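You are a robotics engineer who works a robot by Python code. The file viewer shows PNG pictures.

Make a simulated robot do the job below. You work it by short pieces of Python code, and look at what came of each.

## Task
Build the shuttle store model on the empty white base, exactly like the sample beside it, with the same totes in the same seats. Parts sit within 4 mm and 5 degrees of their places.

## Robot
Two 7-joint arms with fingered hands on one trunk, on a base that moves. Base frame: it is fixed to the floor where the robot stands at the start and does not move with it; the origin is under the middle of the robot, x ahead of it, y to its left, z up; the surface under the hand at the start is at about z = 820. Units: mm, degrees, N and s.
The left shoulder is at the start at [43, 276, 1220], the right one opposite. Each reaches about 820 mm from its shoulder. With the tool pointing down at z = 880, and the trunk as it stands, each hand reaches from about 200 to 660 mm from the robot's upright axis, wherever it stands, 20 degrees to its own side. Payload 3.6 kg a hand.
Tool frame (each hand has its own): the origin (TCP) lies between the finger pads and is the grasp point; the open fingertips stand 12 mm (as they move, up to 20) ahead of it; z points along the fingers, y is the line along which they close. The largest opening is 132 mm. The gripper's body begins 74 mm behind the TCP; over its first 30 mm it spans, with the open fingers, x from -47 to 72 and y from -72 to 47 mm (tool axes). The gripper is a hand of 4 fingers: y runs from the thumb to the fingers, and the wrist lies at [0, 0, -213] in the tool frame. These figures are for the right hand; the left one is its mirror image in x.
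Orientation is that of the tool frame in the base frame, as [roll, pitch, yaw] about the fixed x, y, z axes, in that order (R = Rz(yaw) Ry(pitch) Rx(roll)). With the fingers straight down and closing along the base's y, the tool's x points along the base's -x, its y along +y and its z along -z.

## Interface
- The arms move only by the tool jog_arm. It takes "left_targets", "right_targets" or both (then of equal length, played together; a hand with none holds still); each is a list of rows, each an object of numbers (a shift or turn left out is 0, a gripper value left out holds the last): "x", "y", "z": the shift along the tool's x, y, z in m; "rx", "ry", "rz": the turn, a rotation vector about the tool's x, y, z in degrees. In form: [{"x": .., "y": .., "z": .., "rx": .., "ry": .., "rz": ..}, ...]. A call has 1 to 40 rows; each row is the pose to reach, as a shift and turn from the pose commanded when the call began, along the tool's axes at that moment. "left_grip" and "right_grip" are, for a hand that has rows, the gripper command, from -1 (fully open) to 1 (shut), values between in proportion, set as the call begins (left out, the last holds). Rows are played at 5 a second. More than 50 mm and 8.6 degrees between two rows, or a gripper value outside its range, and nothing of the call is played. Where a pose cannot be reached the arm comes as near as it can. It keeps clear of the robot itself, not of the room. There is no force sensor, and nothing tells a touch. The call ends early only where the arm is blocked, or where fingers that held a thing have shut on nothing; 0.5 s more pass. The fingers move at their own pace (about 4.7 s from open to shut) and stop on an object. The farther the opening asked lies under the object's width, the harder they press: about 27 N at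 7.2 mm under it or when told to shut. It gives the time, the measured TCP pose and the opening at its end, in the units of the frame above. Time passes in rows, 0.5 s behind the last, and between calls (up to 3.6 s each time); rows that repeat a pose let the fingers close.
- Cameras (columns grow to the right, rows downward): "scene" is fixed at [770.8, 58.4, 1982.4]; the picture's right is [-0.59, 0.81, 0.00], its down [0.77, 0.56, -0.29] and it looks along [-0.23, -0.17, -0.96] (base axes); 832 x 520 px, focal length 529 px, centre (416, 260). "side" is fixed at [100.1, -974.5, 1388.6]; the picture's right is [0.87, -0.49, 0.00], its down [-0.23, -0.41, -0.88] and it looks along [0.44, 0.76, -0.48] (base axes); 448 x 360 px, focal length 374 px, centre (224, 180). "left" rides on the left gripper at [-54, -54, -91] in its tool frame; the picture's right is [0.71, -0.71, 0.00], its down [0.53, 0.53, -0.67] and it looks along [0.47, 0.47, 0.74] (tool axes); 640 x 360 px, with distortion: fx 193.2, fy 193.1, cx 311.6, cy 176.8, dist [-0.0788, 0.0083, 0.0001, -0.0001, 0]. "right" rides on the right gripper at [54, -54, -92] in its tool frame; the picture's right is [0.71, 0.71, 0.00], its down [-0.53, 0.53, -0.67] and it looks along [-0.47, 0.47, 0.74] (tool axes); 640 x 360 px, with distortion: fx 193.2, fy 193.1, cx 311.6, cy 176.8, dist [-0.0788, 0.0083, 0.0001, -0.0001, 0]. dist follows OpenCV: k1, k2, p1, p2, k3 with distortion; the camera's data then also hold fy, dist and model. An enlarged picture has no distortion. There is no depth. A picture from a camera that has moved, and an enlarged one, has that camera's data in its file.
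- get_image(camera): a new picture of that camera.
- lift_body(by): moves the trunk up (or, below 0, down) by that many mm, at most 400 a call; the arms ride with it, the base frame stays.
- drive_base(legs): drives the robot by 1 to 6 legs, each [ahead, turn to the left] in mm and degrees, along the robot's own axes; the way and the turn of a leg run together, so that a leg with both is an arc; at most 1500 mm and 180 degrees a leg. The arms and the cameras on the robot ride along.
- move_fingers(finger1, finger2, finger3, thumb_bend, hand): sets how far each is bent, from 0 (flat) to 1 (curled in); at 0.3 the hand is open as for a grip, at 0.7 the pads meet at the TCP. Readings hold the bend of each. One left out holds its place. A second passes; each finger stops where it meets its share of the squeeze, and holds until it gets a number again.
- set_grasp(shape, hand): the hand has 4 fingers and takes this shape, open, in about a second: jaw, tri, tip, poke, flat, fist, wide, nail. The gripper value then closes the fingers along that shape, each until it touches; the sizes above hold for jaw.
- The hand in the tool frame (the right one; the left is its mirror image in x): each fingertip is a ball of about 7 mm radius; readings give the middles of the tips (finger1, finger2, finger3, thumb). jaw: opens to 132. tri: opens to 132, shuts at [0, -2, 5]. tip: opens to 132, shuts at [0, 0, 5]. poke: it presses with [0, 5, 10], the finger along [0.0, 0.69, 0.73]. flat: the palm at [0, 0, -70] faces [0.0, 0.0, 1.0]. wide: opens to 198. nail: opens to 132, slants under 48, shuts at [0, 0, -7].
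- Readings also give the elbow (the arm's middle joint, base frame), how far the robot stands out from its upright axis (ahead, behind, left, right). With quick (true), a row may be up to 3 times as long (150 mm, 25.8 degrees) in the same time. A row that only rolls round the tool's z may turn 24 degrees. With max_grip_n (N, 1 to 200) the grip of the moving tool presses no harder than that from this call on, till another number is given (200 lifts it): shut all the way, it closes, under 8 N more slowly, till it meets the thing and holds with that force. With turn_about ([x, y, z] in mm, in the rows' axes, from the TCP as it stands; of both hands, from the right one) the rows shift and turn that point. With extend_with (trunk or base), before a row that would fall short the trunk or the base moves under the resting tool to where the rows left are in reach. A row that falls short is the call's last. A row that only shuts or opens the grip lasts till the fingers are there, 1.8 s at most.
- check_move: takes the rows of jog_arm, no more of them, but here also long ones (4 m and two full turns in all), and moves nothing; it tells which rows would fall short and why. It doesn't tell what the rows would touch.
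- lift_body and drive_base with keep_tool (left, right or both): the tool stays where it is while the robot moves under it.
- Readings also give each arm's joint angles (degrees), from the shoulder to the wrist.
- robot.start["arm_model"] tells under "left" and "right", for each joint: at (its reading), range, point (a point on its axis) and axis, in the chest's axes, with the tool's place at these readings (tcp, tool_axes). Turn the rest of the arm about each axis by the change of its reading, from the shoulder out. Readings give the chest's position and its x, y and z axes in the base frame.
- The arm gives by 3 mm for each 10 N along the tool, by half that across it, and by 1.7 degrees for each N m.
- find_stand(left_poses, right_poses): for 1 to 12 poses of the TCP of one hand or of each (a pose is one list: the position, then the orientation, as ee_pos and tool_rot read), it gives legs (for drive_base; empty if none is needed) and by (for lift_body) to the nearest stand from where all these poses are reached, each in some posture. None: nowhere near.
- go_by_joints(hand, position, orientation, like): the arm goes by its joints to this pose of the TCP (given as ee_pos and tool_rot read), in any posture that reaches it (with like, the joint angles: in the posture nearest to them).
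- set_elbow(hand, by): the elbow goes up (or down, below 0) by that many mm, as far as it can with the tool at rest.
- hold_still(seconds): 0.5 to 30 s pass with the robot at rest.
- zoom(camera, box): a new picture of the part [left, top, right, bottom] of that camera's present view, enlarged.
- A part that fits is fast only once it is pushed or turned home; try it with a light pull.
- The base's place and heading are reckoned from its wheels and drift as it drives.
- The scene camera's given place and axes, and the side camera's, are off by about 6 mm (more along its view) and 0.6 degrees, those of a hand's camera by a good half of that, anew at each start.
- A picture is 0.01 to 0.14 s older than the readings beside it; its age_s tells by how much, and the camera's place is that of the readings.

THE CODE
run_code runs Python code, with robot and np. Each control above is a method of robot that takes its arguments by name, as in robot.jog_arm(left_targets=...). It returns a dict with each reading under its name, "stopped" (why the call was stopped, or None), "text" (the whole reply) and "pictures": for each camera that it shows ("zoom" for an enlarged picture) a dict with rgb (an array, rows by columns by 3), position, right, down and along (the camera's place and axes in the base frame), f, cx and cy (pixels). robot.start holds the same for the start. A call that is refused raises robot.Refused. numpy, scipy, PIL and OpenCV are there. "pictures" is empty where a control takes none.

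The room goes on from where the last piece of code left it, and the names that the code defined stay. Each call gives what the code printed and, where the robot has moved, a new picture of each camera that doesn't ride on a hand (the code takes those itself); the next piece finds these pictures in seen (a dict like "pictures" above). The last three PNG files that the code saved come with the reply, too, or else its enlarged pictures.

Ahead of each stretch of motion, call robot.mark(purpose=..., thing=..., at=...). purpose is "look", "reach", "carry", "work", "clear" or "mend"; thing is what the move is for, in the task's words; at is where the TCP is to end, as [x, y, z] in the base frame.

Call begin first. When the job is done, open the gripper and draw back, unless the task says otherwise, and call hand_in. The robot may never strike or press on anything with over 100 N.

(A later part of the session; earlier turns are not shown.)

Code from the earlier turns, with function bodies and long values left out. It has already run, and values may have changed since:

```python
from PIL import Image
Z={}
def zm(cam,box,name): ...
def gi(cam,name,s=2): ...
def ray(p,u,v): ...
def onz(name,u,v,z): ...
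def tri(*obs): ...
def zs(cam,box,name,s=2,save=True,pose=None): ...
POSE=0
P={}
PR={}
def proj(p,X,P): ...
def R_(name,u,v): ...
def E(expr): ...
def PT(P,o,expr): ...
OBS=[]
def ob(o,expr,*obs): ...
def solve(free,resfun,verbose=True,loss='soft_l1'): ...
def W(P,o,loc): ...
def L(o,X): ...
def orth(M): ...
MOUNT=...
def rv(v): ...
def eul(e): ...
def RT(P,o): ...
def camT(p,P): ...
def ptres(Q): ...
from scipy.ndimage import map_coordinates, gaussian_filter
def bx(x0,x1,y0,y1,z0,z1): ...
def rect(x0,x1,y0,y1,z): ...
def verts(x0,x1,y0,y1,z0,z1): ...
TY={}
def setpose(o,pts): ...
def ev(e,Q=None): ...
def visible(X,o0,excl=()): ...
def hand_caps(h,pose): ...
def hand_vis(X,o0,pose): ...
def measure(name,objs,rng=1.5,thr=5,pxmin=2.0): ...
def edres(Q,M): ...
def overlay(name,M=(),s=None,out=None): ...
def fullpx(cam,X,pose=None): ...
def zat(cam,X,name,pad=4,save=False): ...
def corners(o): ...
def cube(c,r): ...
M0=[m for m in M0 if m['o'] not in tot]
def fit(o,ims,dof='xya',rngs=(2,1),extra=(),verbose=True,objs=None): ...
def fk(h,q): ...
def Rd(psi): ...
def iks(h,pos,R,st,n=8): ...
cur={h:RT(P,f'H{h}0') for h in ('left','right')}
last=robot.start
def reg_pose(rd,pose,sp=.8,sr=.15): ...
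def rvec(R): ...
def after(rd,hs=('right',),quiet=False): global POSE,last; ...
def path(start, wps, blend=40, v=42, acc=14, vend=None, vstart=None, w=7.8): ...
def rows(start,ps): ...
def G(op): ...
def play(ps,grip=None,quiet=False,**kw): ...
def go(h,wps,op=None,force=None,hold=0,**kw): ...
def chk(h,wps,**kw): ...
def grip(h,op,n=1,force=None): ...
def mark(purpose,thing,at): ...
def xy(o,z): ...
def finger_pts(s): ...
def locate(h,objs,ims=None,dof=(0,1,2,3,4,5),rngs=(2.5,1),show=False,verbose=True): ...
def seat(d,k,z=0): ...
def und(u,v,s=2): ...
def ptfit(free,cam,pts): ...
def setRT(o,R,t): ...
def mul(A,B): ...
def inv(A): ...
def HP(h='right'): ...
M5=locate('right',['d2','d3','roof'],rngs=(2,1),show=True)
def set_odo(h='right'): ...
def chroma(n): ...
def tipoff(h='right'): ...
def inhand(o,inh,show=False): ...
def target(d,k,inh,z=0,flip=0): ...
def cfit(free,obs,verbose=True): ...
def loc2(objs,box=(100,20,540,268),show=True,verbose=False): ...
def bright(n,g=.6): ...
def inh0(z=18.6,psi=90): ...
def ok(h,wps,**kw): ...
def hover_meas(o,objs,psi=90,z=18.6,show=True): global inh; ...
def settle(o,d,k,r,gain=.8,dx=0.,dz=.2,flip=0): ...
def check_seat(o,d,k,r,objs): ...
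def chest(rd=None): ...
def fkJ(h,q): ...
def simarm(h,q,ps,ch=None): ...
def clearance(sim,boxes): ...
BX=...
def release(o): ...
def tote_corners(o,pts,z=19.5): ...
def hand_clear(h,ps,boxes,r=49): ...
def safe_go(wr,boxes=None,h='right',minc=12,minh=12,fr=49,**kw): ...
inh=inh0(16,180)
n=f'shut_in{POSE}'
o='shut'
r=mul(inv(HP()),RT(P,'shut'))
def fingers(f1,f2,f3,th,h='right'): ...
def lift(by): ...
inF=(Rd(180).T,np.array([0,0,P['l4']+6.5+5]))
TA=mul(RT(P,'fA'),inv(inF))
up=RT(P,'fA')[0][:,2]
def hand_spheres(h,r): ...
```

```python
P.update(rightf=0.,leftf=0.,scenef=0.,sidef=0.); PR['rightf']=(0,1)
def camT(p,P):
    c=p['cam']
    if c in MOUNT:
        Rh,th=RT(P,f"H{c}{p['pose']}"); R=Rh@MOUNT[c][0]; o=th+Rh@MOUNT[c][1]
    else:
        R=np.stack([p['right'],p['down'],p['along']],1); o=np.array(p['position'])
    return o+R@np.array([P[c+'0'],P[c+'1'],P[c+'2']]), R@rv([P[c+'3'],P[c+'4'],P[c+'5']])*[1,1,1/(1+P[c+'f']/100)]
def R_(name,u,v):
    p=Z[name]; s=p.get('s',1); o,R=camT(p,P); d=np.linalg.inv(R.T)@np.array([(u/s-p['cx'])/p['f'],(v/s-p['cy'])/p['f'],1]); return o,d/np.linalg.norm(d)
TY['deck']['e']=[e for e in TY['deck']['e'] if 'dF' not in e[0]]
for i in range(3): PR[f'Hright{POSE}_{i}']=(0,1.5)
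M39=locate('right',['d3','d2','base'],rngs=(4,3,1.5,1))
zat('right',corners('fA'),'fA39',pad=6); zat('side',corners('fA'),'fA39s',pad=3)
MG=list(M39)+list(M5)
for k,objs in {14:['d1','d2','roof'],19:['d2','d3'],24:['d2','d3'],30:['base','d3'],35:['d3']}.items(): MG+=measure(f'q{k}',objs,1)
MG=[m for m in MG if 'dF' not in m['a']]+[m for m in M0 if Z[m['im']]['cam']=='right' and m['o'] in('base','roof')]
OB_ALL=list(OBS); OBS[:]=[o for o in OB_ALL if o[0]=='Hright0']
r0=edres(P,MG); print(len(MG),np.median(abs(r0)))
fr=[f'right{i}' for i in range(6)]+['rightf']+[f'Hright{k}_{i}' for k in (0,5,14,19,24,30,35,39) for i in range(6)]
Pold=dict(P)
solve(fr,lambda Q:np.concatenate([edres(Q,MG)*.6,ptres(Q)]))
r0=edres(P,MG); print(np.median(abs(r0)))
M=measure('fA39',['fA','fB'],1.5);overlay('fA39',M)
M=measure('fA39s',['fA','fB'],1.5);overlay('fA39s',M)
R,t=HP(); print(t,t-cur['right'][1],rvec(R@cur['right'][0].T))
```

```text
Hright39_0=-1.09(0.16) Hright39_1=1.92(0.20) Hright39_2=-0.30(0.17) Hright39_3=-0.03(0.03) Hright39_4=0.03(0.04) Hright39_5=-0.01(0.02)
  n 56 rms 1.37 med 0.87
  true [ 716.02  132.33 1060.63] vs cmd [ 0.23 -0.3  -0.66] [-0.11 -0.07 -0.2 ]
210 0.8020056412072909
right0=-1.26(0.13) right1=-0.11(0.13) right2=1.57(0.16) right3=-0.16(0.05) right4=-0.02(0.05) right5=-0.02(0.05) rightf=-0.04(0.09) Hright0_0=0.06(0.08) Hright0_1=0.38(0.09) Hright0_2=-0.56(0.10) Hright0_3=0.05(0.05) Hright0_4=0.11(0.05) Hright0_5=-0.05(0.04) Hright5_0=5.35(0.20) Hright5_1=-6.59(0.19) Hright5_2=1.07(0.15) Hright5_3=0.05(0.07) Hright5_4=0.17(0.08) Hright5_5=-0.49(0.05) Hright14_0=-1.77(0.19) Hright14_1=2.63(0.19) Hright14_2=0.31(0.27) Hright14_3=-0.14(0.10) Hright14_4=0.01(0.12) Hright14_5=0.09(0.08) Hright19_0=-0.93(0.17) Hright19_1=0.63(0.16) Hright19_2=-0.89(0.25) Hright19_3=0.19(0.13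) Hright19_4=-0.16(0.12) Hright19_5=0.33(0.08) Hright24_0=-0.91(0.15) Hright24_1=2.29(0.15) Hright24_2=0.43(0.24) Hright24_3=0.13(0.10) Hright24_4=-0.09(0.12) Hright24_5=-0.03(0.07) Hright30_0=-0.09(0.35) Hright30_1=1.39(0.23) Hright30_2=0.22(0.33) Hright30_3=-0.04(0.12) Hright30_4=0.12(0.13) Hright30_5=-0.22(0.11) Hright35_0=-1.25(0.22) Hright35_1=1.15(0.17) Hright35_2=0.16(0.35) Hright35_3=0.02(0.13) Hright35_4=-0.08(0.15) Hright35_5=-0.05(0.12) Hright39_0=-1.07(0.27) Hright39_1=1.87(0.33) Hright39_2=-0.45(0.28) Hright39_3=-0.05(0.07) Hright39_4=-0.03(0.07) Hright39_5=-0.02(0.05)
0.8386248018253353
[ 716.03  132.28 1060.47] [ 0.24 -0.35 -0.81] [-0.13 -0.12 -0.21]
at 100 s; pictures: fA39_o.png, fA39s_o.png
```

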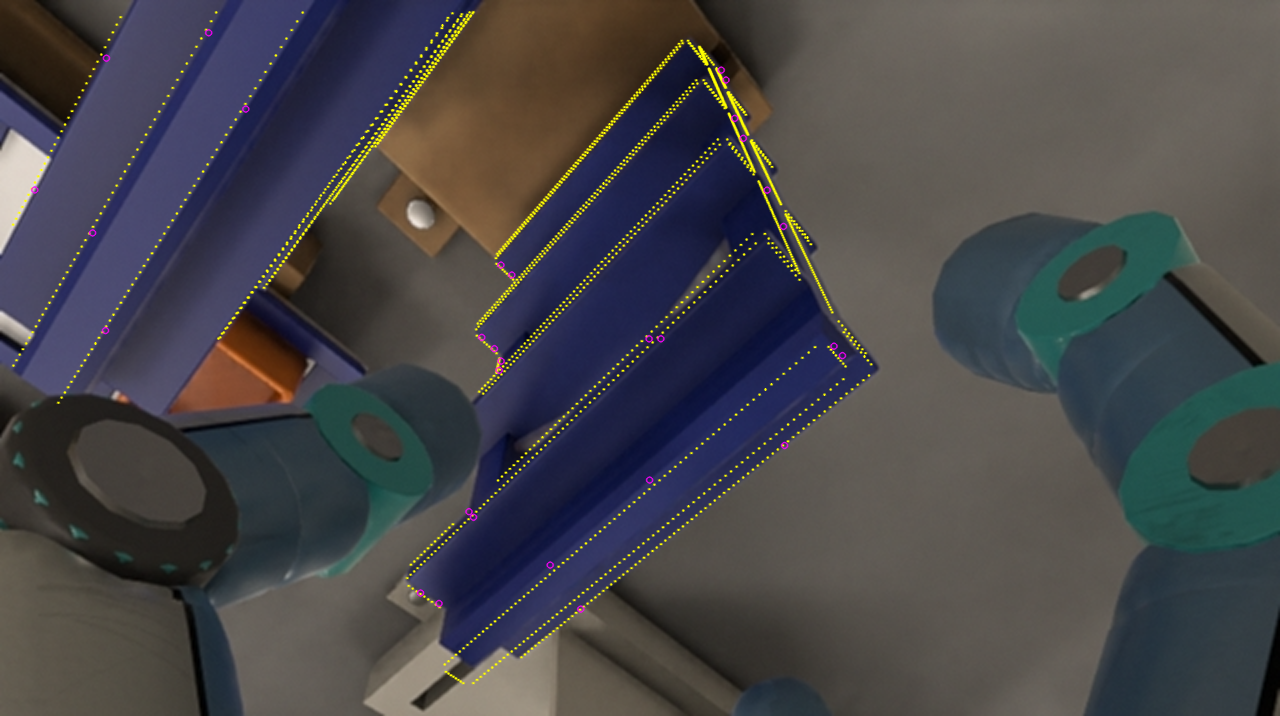

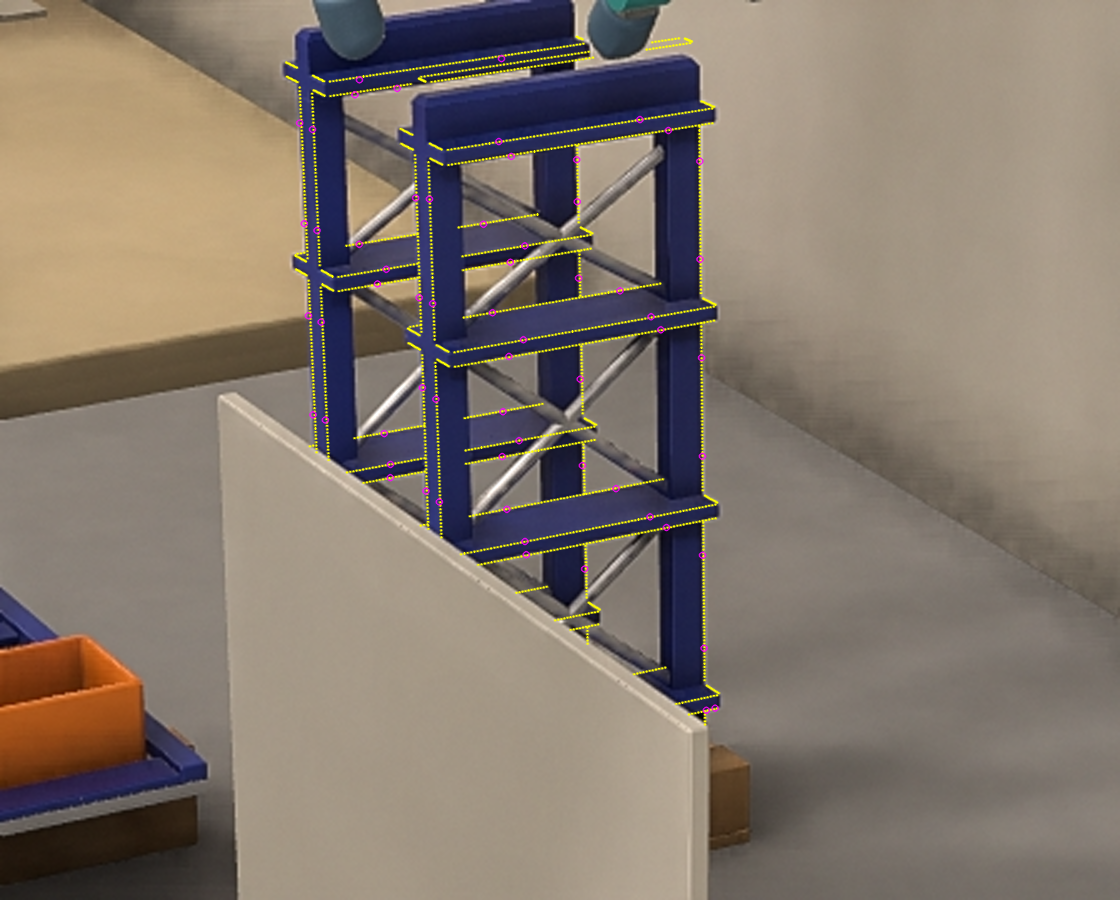

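```python
def onplane(o,ax,val,n,u,v):
    p,d=R_(n,u,v); p=L(o,p); d=d@RT(P,o)[0]; return p+d*(val-p[ax])/d[ax]
print(onplane('fA',1,2,'fA39s',560,72),onplane('fA',1,-4,'fA39s',699,68),onplane('fA',1,-4,'fA39s',465,250))
P.update(fH=216.5,fC=2)
TY['frame']['b'][0]=bx('-fL','-fL+10','-fT','fT','fZ','fH-2');TY['frame']['b'][1]=bx('fL-10','fL','-fT','fT','fZ','fH-2')
cur['right']=(rv([-.1,-.08,-.25])@cur['right'][0],cur['right'][1]+[.1,-.2,-.5])
go('right',[(TA[1],TA[0])],acc=6)
grip('right',0,n=2,force=22)
zat('side',cube(TA[1],[60,60,60]),'p3',save=True)
zat('right',cube(TA[1]-[0,0,5],[50,20,10]),'p2');bright('p2')
```

```text
[  1.84   2.   215.74] [ 39.62  -4.   212.99] [-30.11  -4.   175.02]
[40] t=100.9 right at [ 717.3  130.6 1036.8] err [ 1.5 -1.3  0.5] [-0.09 -0.1  -0.19] gap 49.9 elbow [587.7, -101.3, 1331.3] q [56, 59, -66, 63, -96, 76, -20]
[41] t=103.3 right at [ 716.3  131.7 1038.4] err [ 0.5 -0.2  2.1] [-0.09 -0.2  -0.19] gap 31.2 elbow [586.7, -101.8, 1334.0] q [56, 59, -66, 63, -96, 76, -20]
   tips [[44.1, -0.6, 4.6], [0.6, 11.9, 5.7], [-43.3, 0.6, 5.2], [0.4, -13.8, 5.8]] [0.48, 0.66, 0.48, 0.67]
at 103 s; pictures: scene, side, p3.png, p2.png
```

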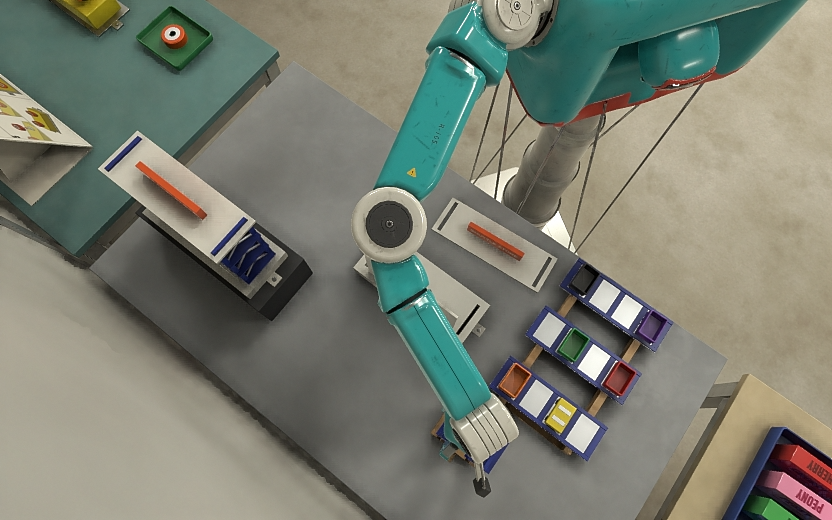

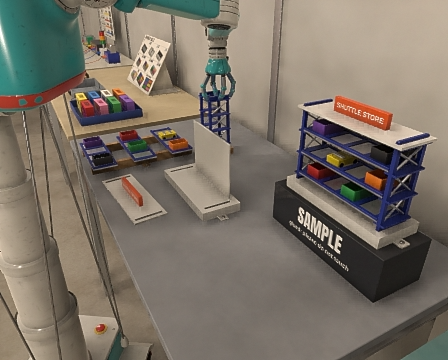

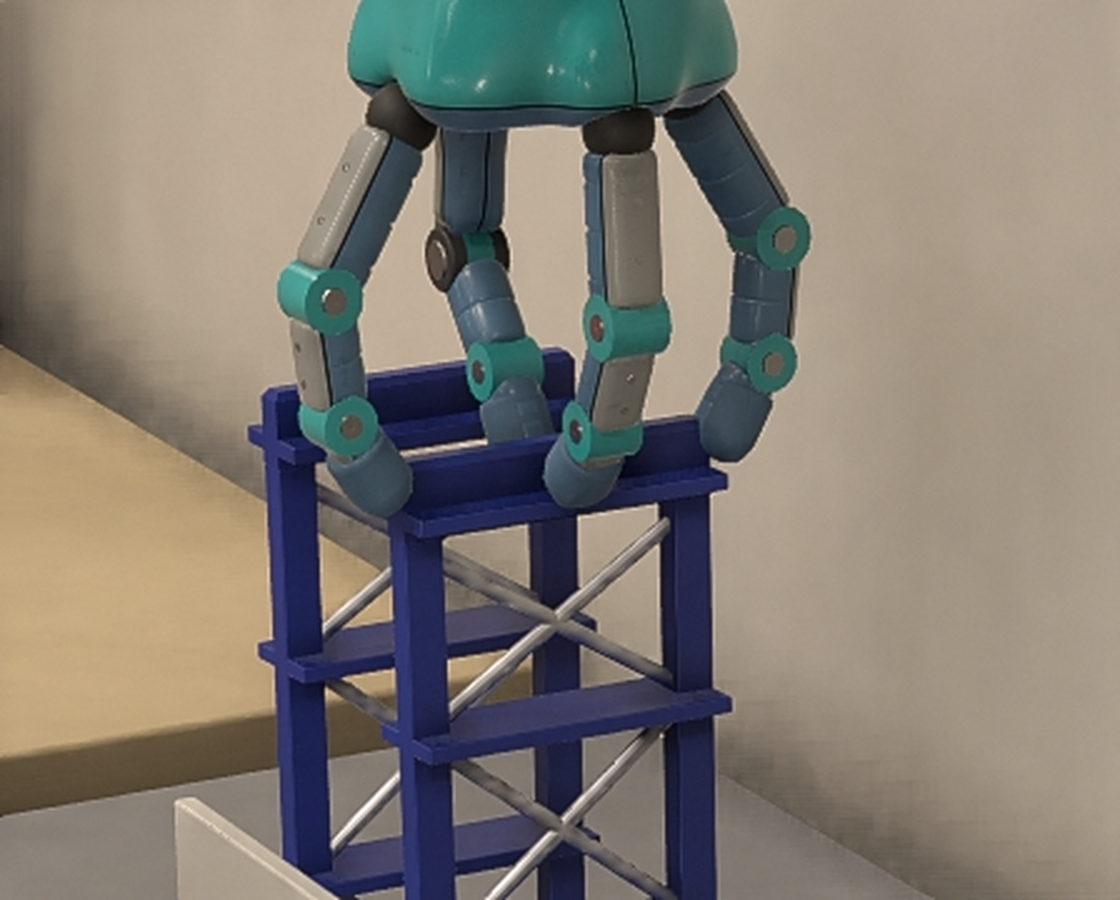

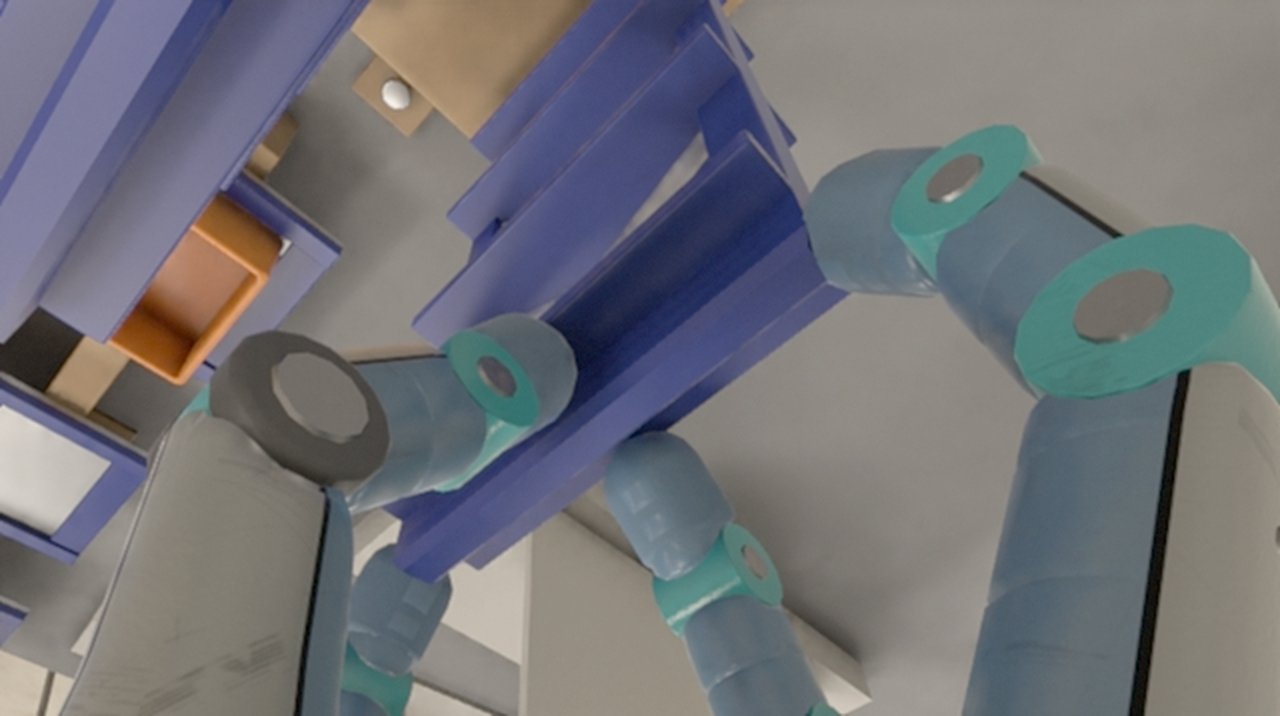

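```python
a=Z['p2']['rgb'].astype(float)
zat('right',cube(TA[1]-[0,0,5],[50,20,10]),'p2');print(np.abs(gaussian_filter(a-Z['p2']['rgb'],(2,2,0))).max())
def slotT(sg): return (RT(P,'base')[0],W(P,'base',[P['sX'],sg*P['sY'],0]))
mark('carry','end frame',mul(slotT(-1),inv(inF))[1])
go('right',[(TA[1]+up*40,TA[0])],acc=7)
print(last['right_fingertips'])
setRT('fA',*mul(HP(),inF))
zat('side',np.vstack([corners('fA'),cube(cur['right'][1],[50,50,20])]),'p3',save=True)
zat('right',cube(cur['right'][1]-[0,0,5],[50,20,10]),'p2');bright('p2')
```

```text
2.8679492934751005
[42] t=104.8 right at [ 716.5  132.5 1075.4] err [ 0.7 -0.6 -0.9] [-0.09 -0.1  -0.19] gap 31.2 elbow [592.5, -108.3, 1351.3] q [59, 62, -65, 66, -95, 80, -18]
[[44.1, -0.6, 4.6], [0.6, 11.9, 5.7], [-43.3, 0.6, 5.2], [0.4, -13.8, 5.8]]
at 105 s; pictures: scene, side, p3.png, p2.png
```

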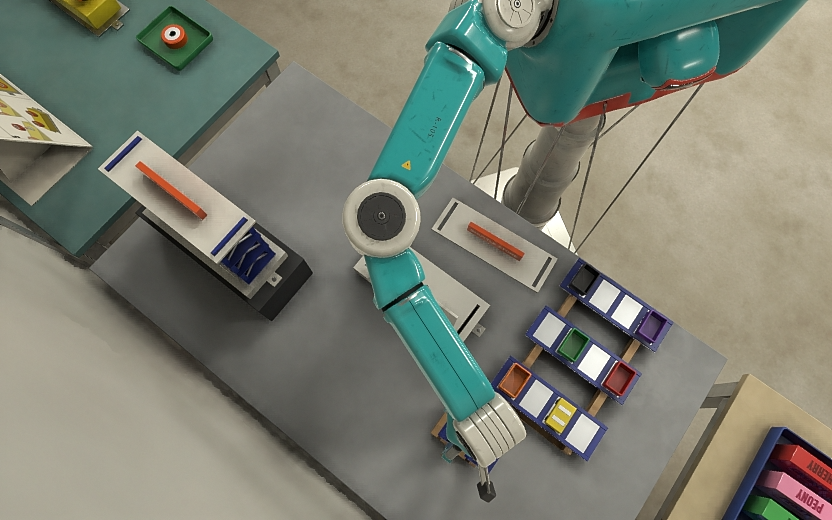

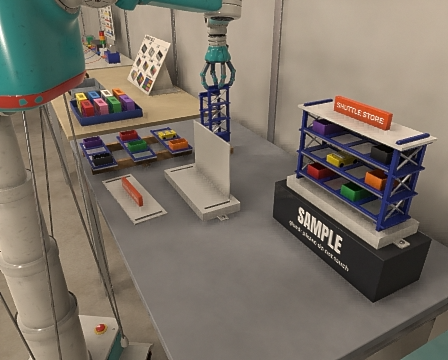

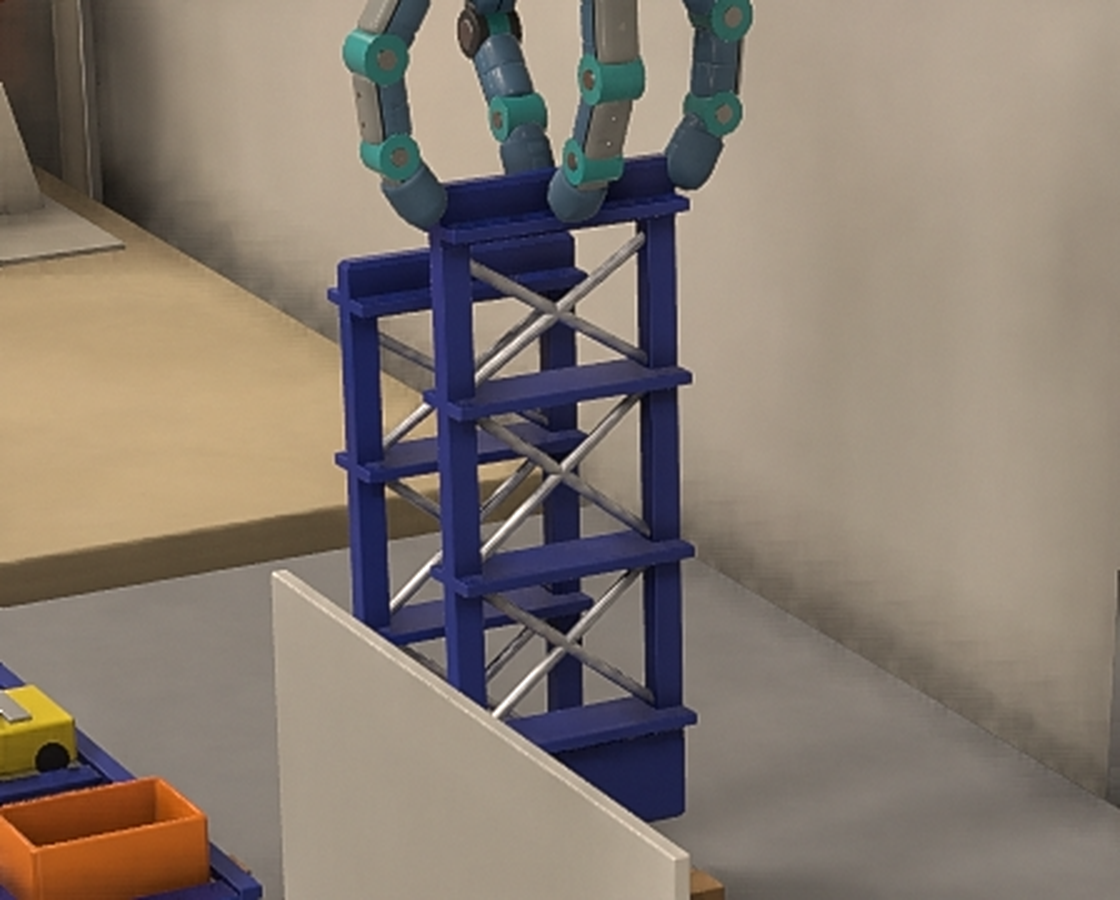

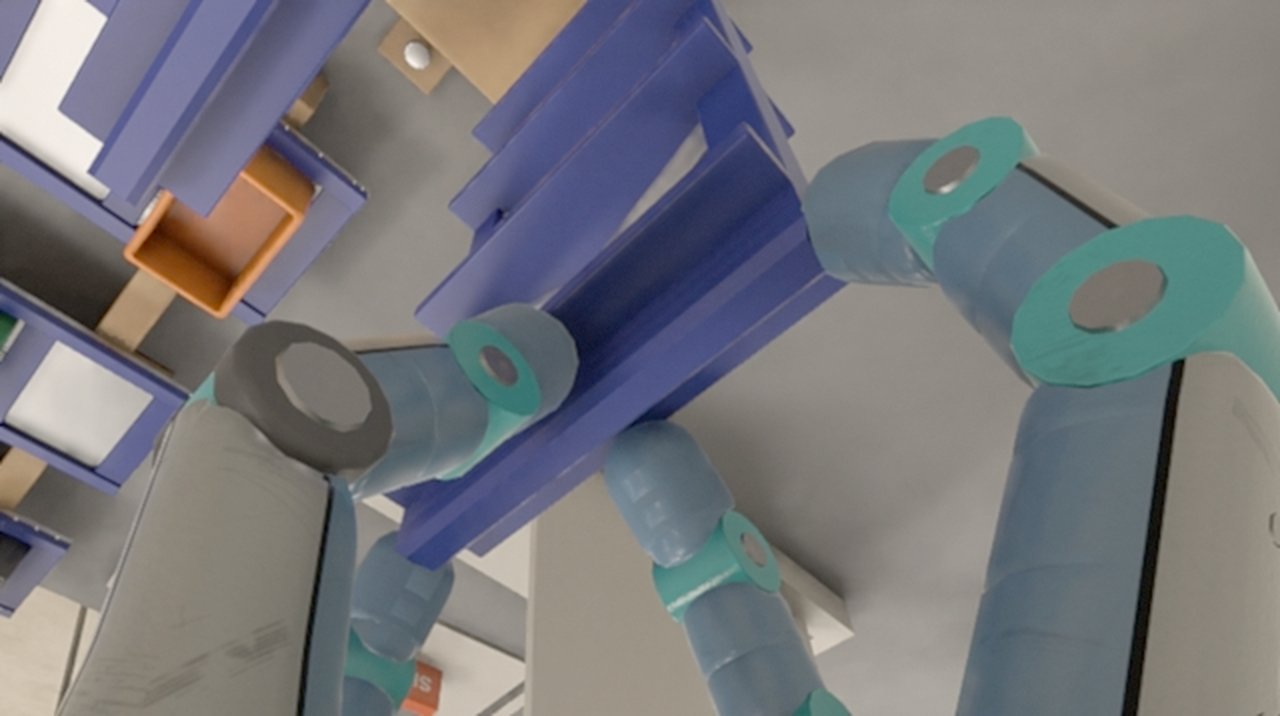

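```python
zat('side',cube(W(P,'fA',[35,0,12]),[5,5,5]),'u1')
uv=proj(Z['u1'],W(P,'fA',[33,0,10]),P)[0].astype(int)
im=(255*(Z['u1']['rgb']/255.)**.55).astype('uint8')[uv[1]-45:uv[1]+35,uv[0]-55:uv[0]+45]
Image.fromarray(im).resize((1000,800),Image.BICUBIC).save('u1.png')
TY['frame']['e']=[e for e in TY['frame']['e'] if 'fH' not in e[0]]
def frame_fit(o,lm,cams=('side','right'),show=True,rngs=(4,2.5,1.2,.8),hand=True):
    ims=[]
    for cam in cams:
        n=f'{o}_{cam}{POSE}'; zat(cam,corners(o),n,pad=4); Z[n]['rgb']=(255*(Z[n]['rgb']/255.)**.7).astype('uint8'); ims.append(n)
    M=fit(o,ims,dof='xyzrpa',rngs=rngs)
    if show:
        for n in ims: overlay(n,M)
    r=mul(inv(HP()),RT(P,o)); print('  in hand',r[1].round(2),rvec(r[0]@inF[0].T).round(2)); return r
for i in range(3): PR[f'Hright{POSE}_{i}']=(0,1.5)
locate('right',['d3','d2','base'],rngs=(4,3,1.5,1),verbose=False)
setRT('fA',*mul(HP(),(inF[0],inF[1]+[0,0,1.5])))
inA=frame_fit('fA',None)
```

```text
true [ 715.61  133.64 1076.77] vs cmd [-0.2   0.56  0.49] [-0.02 -0.26 -0.18]
fA_x=715.68(0.17) fA_y=127.41(0.29) fA_z=858.90(0.07) fA_r=-2.14(0.09) fA_p=-0.02(0.06) fA_a=-2.10(0.12)
  n 30 rms 1.71 med 1.12
  in hand [ -0.73  -0.36 217.95] [-0.41 -0.26  0.58]
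at 105 s; pictures: u1.png, fA_side42_o.png, fA_right42_o.png
```

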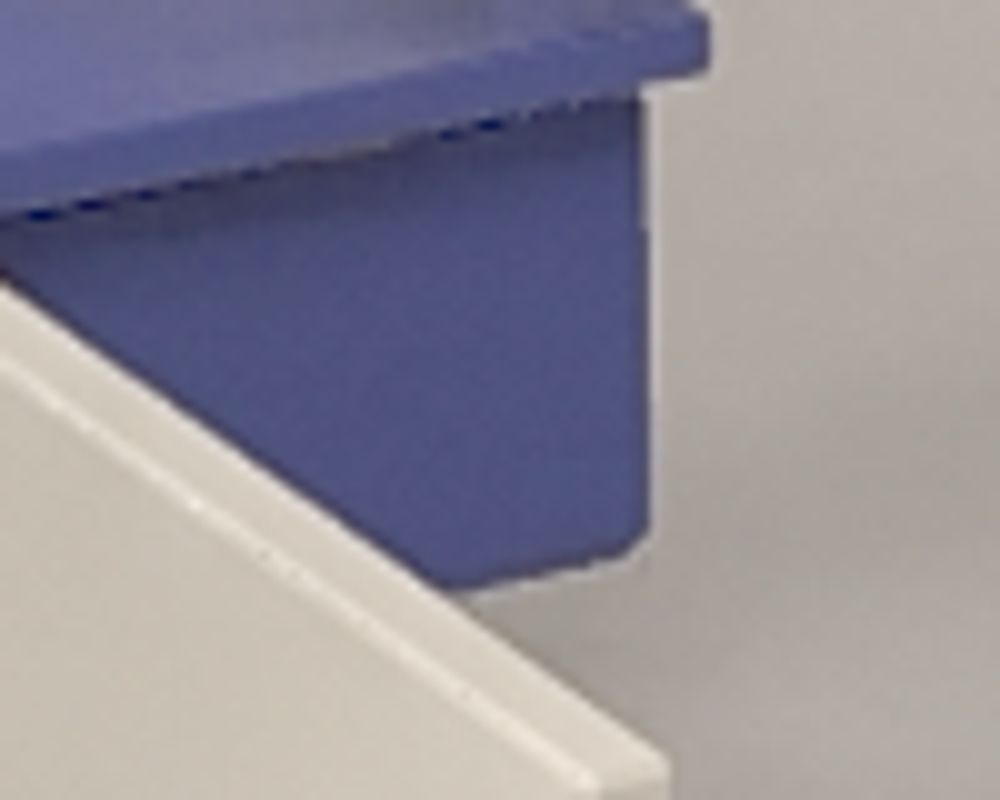

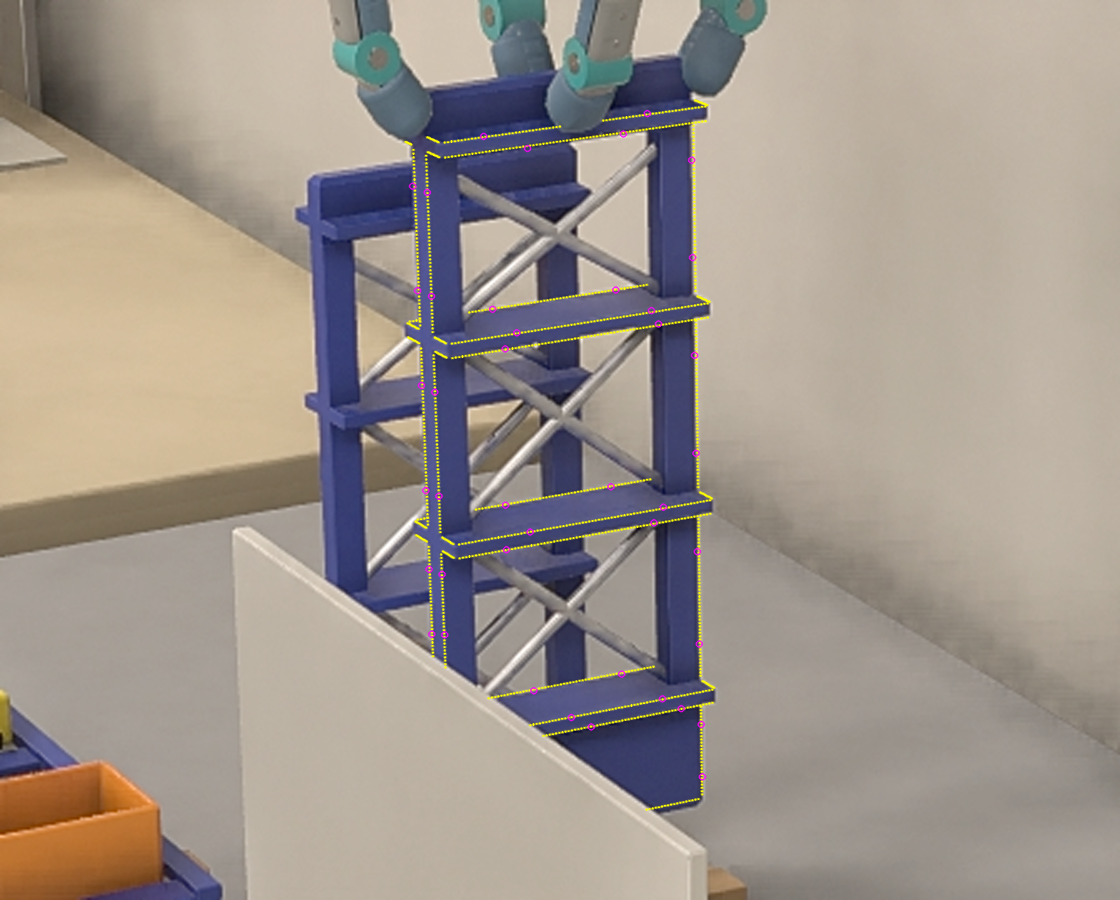

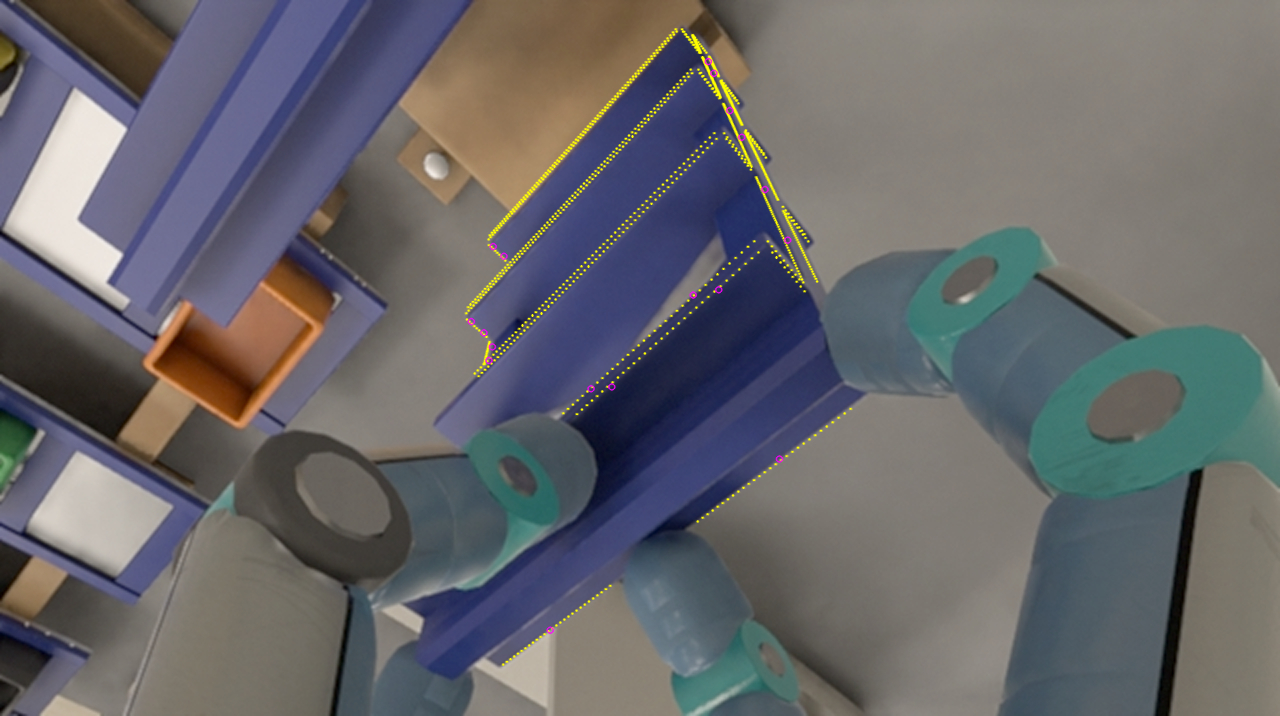

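```python
def shift(T,d): return (T[0],T[1]+np.array(d,float))
T=shift(mul(slotT(-1),inv(inA)),[0,0,29.5])
bxs={k:v for k,v in BX.items() if k!='fA'}
wr=[([675,85,1095],None),([498,82,1095],T[0]),([505,-150,1090],T[0]),(T[1]+[0,0,16],T[0]),(T[1],T[0])]
kw=dict(blend=[40,55,60,14],vend=6,v=36,acc=10)
safe_go(wr,boxes=bxs,**kw)
print(last['right_fingertips'])
E_all=list(TY['frame']['e'])
E_hand=[(f'-fL,lW,{l}-lt',f'fL,lW,{l}-lt') for l in ('l1',)]+[(f'-fL,fT,{l}',f'-fL,lW,{l}') for l in ('l1','l2','l3')]+[('-fL,-lW,l4','fL,-lW,l4'),('-fL,lW,l4-lt','fL,lW,l4-lt')]+[(f'fL,-fT,{a}',f'fL,-fT,{b}-lt') for a,b in (('l1','l2'),('l2','l3'),('l3','l4'))]
def frame_meas(o,sg,inh,show=True,rngs=(3,2,1.2,.8)):
    H=f'Hright{POSE}'
    for i in range(3): PR[f'{H}_{i}']=(0,1.5)
    setRT(o,*mul(HP(),inh))
    nb=f'b{POSE}'; zat('right',corners('base'),nb,pad=6)
    for rg in (4,3,1.5,1):
        Mb=measure(nb,['base','roof'],rg); solve([f'{H}_{i}' for i in range(6)],lambda Q:edres(Q,Mb),False); setRT(o,*mul(HP(),inh))
    foot=cube(W(P,o,[0,0,22]),[45,15,25])
    ims={f'fs{POSE}':('side',corners(o)),f'ff{POSE}':('side',foot),f'fh{POSE}':('right',corners(o)),f'fg{POSE}':('right',foot),f'fc{POSE}':('scene',foot)}
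    for n,(cam,X) in ims.items(): zat(cam,X,n,pad=4); Z[n]['rgb']=(255*(Z[n]['rgb']/255.)**.75).astype('uint8')
    for rg in rngs:
        M=[]
        for n,(cam,X) in ims.items():
            TY['frame']['e']=E_hand if cam=='right' else E_all
            if cam!='scene': M+=measure(n,[o]+(['base'] if n[:2]=='fg' else []),rg)
        TY['frame']['e']=E_all
        solve([f'{H}_{i}' for i in range(6)]+[f'{o}_{d}' for d in 'xyzrpa'],lambda Q:edres(Q,M+Mb),False)
    r=edres(P,M); print('  n',len(M),'med',np.median(abs(r)).round(2))
    R,t=HP(); print('  hand vs cmd',(t-cur['right'][1]).round(2),rvec(R@cur['right'][0].T).round(2))
    r=mul(inv(HP()),RT(P,o)); print('  in hand',r[1].round(2),rvec(r[0]@inF[0].T).round(2))
    e=mul(inv(slotT(sg)),RT(P,o)); print('  vs slot',e[1].round(2),rvec(e[0]).round(2))
    if show:
        M2=measure(f'ff{POSE}',[o,'base'],.8); overlay(f'ff{POSE}',M2); overlay(f'fg{POSE}',M); M2=measure(f'fc{POSE}',[o,'base'],.8); overlay(f'fc{POSE}',M2)
    return r,e
inA,e=frame_meas('fA',-1,inA)
```

```text
check OK 20 (186, 'smp', 19, [506.0, -324.0, 1550.0]) (np.float64(25.3), 'fB', 0, 20)
[43] t=109.4 right at [ 517.6 -218.2 1068.8] err [ 0.8 -1.4  1.2] [-0.1   0.26  0.05] gap 31.2 elbow [499.2, -327.0, 1546.9] q [10, 125, -74, 139, -115, 25, 6]
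[[44.1, -0.6, 4.6], [0.6, 11.9, 5.7], [-43.3, 0.6, 5.2], [0.4, -13.8, 5.8]]
  n 69 med 0.58
  hand vs cmd [-1.23  0.46  0.48] [-0.15  0.4  -0.06]
  in hand [ -0.17   1.21 217.21] [-0.97 -0.27  0.37]
  vs slot [-2.16 -1.75 30.72] [-0.72  0.4   0.15]
at 109 s; pictures: scene, side, ff43_o.png, fg43_o.png, fc43_o.png
```

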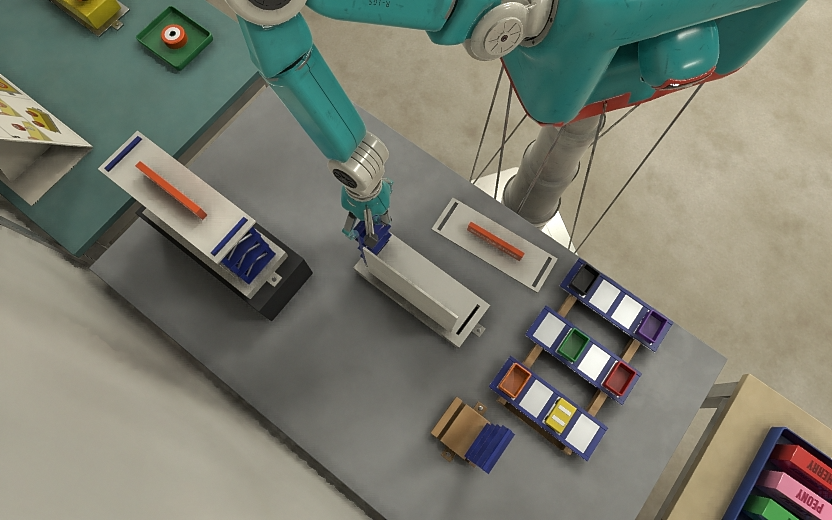

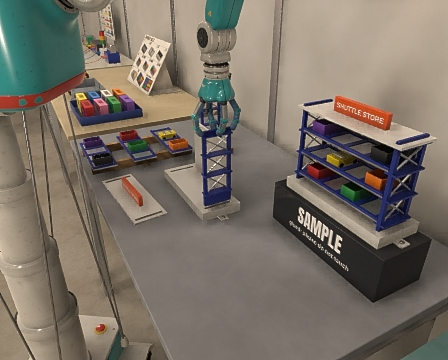

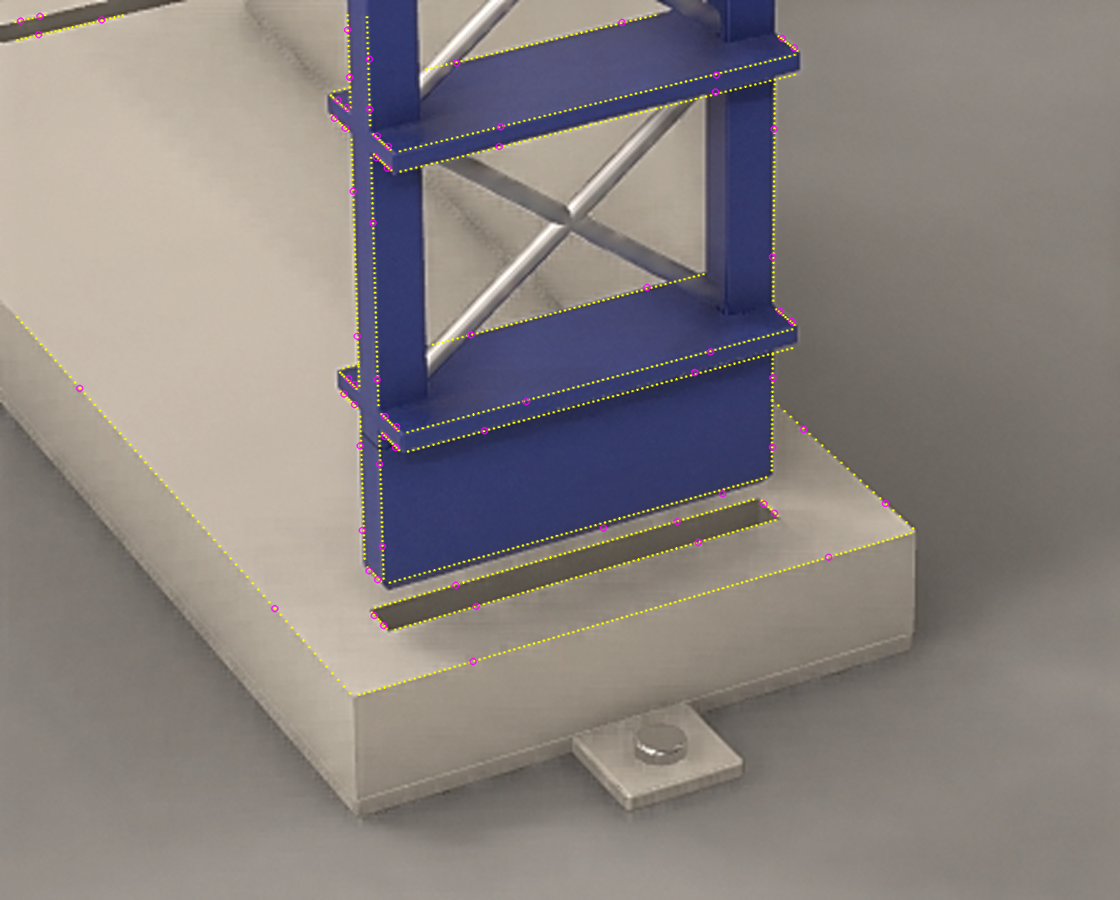

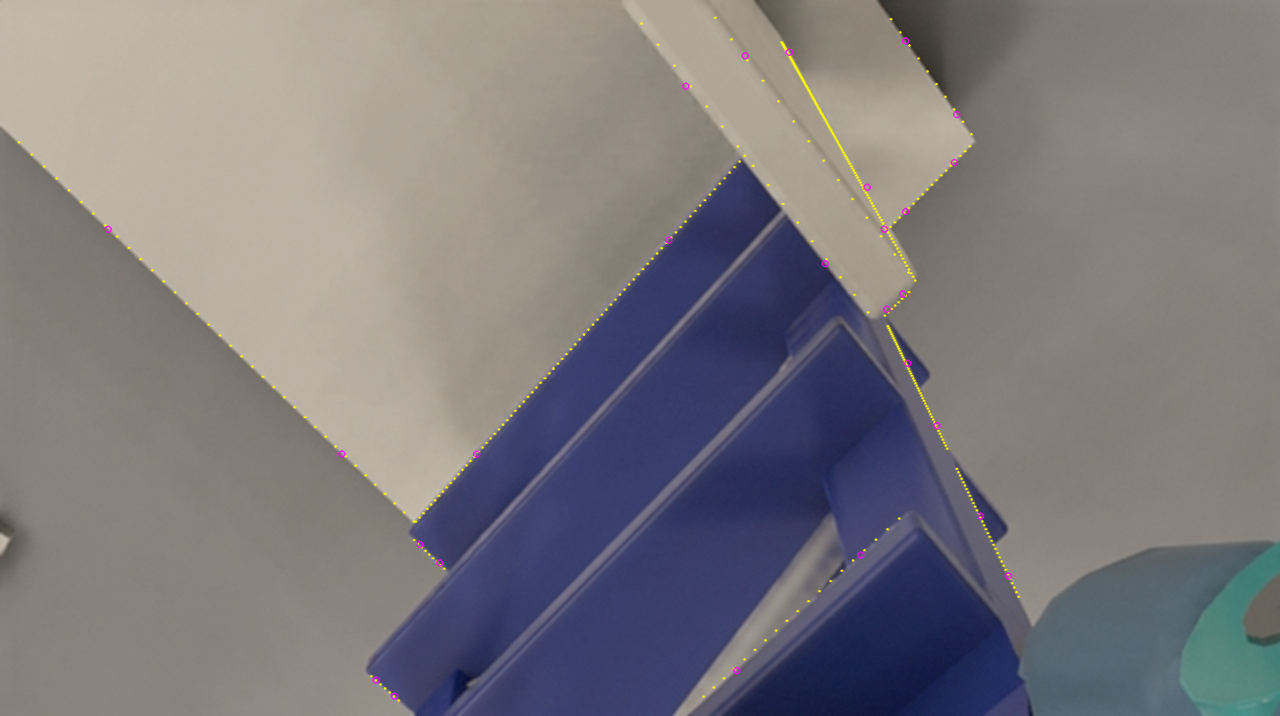

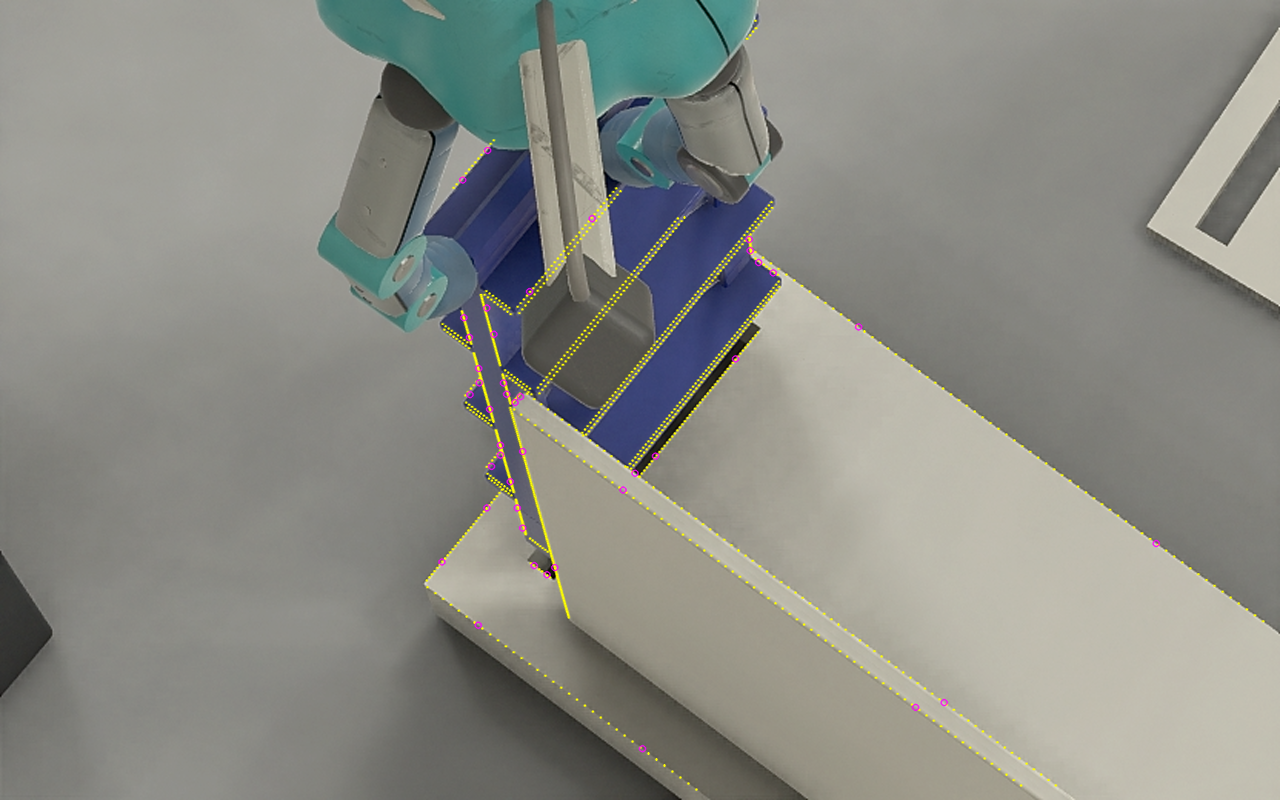

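```python
def corr(o,goal,gain=1.):
    # commanded pose that takes part o to the goal
    D=mul(goal,inv(RT(P,o))); return mul(D,cur['right'])
T1=corr('fA',shift(slotT(-1),[-.2,-.15,26]));T2=shift(T1,[0,0,-3.5])
play({'right':[(T1[0],(T1[1]+cur['right'][1])/2+[0,0,.5]),T1,T2]})
inA,e=frame_meas('fA',-1,inA,show=False); M=measure(f'ff{POSE}',['fA','base'],.8); overlay(f'ff{POSE}',M)
```

```text
[44] t=110.2 right at [ 517.1 -220.  1061. ] err [-0.  -2.1  1.6] [0.08 0.26 0.2 ] gap 31.2 elbow [503.1, -327.1, 1545.7] q [11, 124, -76, 138, -120, 24, 9]
  n 69 med 0.59
  hand vs cmd [-1.11  0.05  0.74] [0.18 0.4  0.12]
  in hand [  0.15   1.29 216.95] [-1.01 -0.17  0.26]
  vs slot [ 0.2   0.62 23.03] [ 0.29 -0.09  0.28]
at 110 s; pictures: scene, side, ff44_o.png
```

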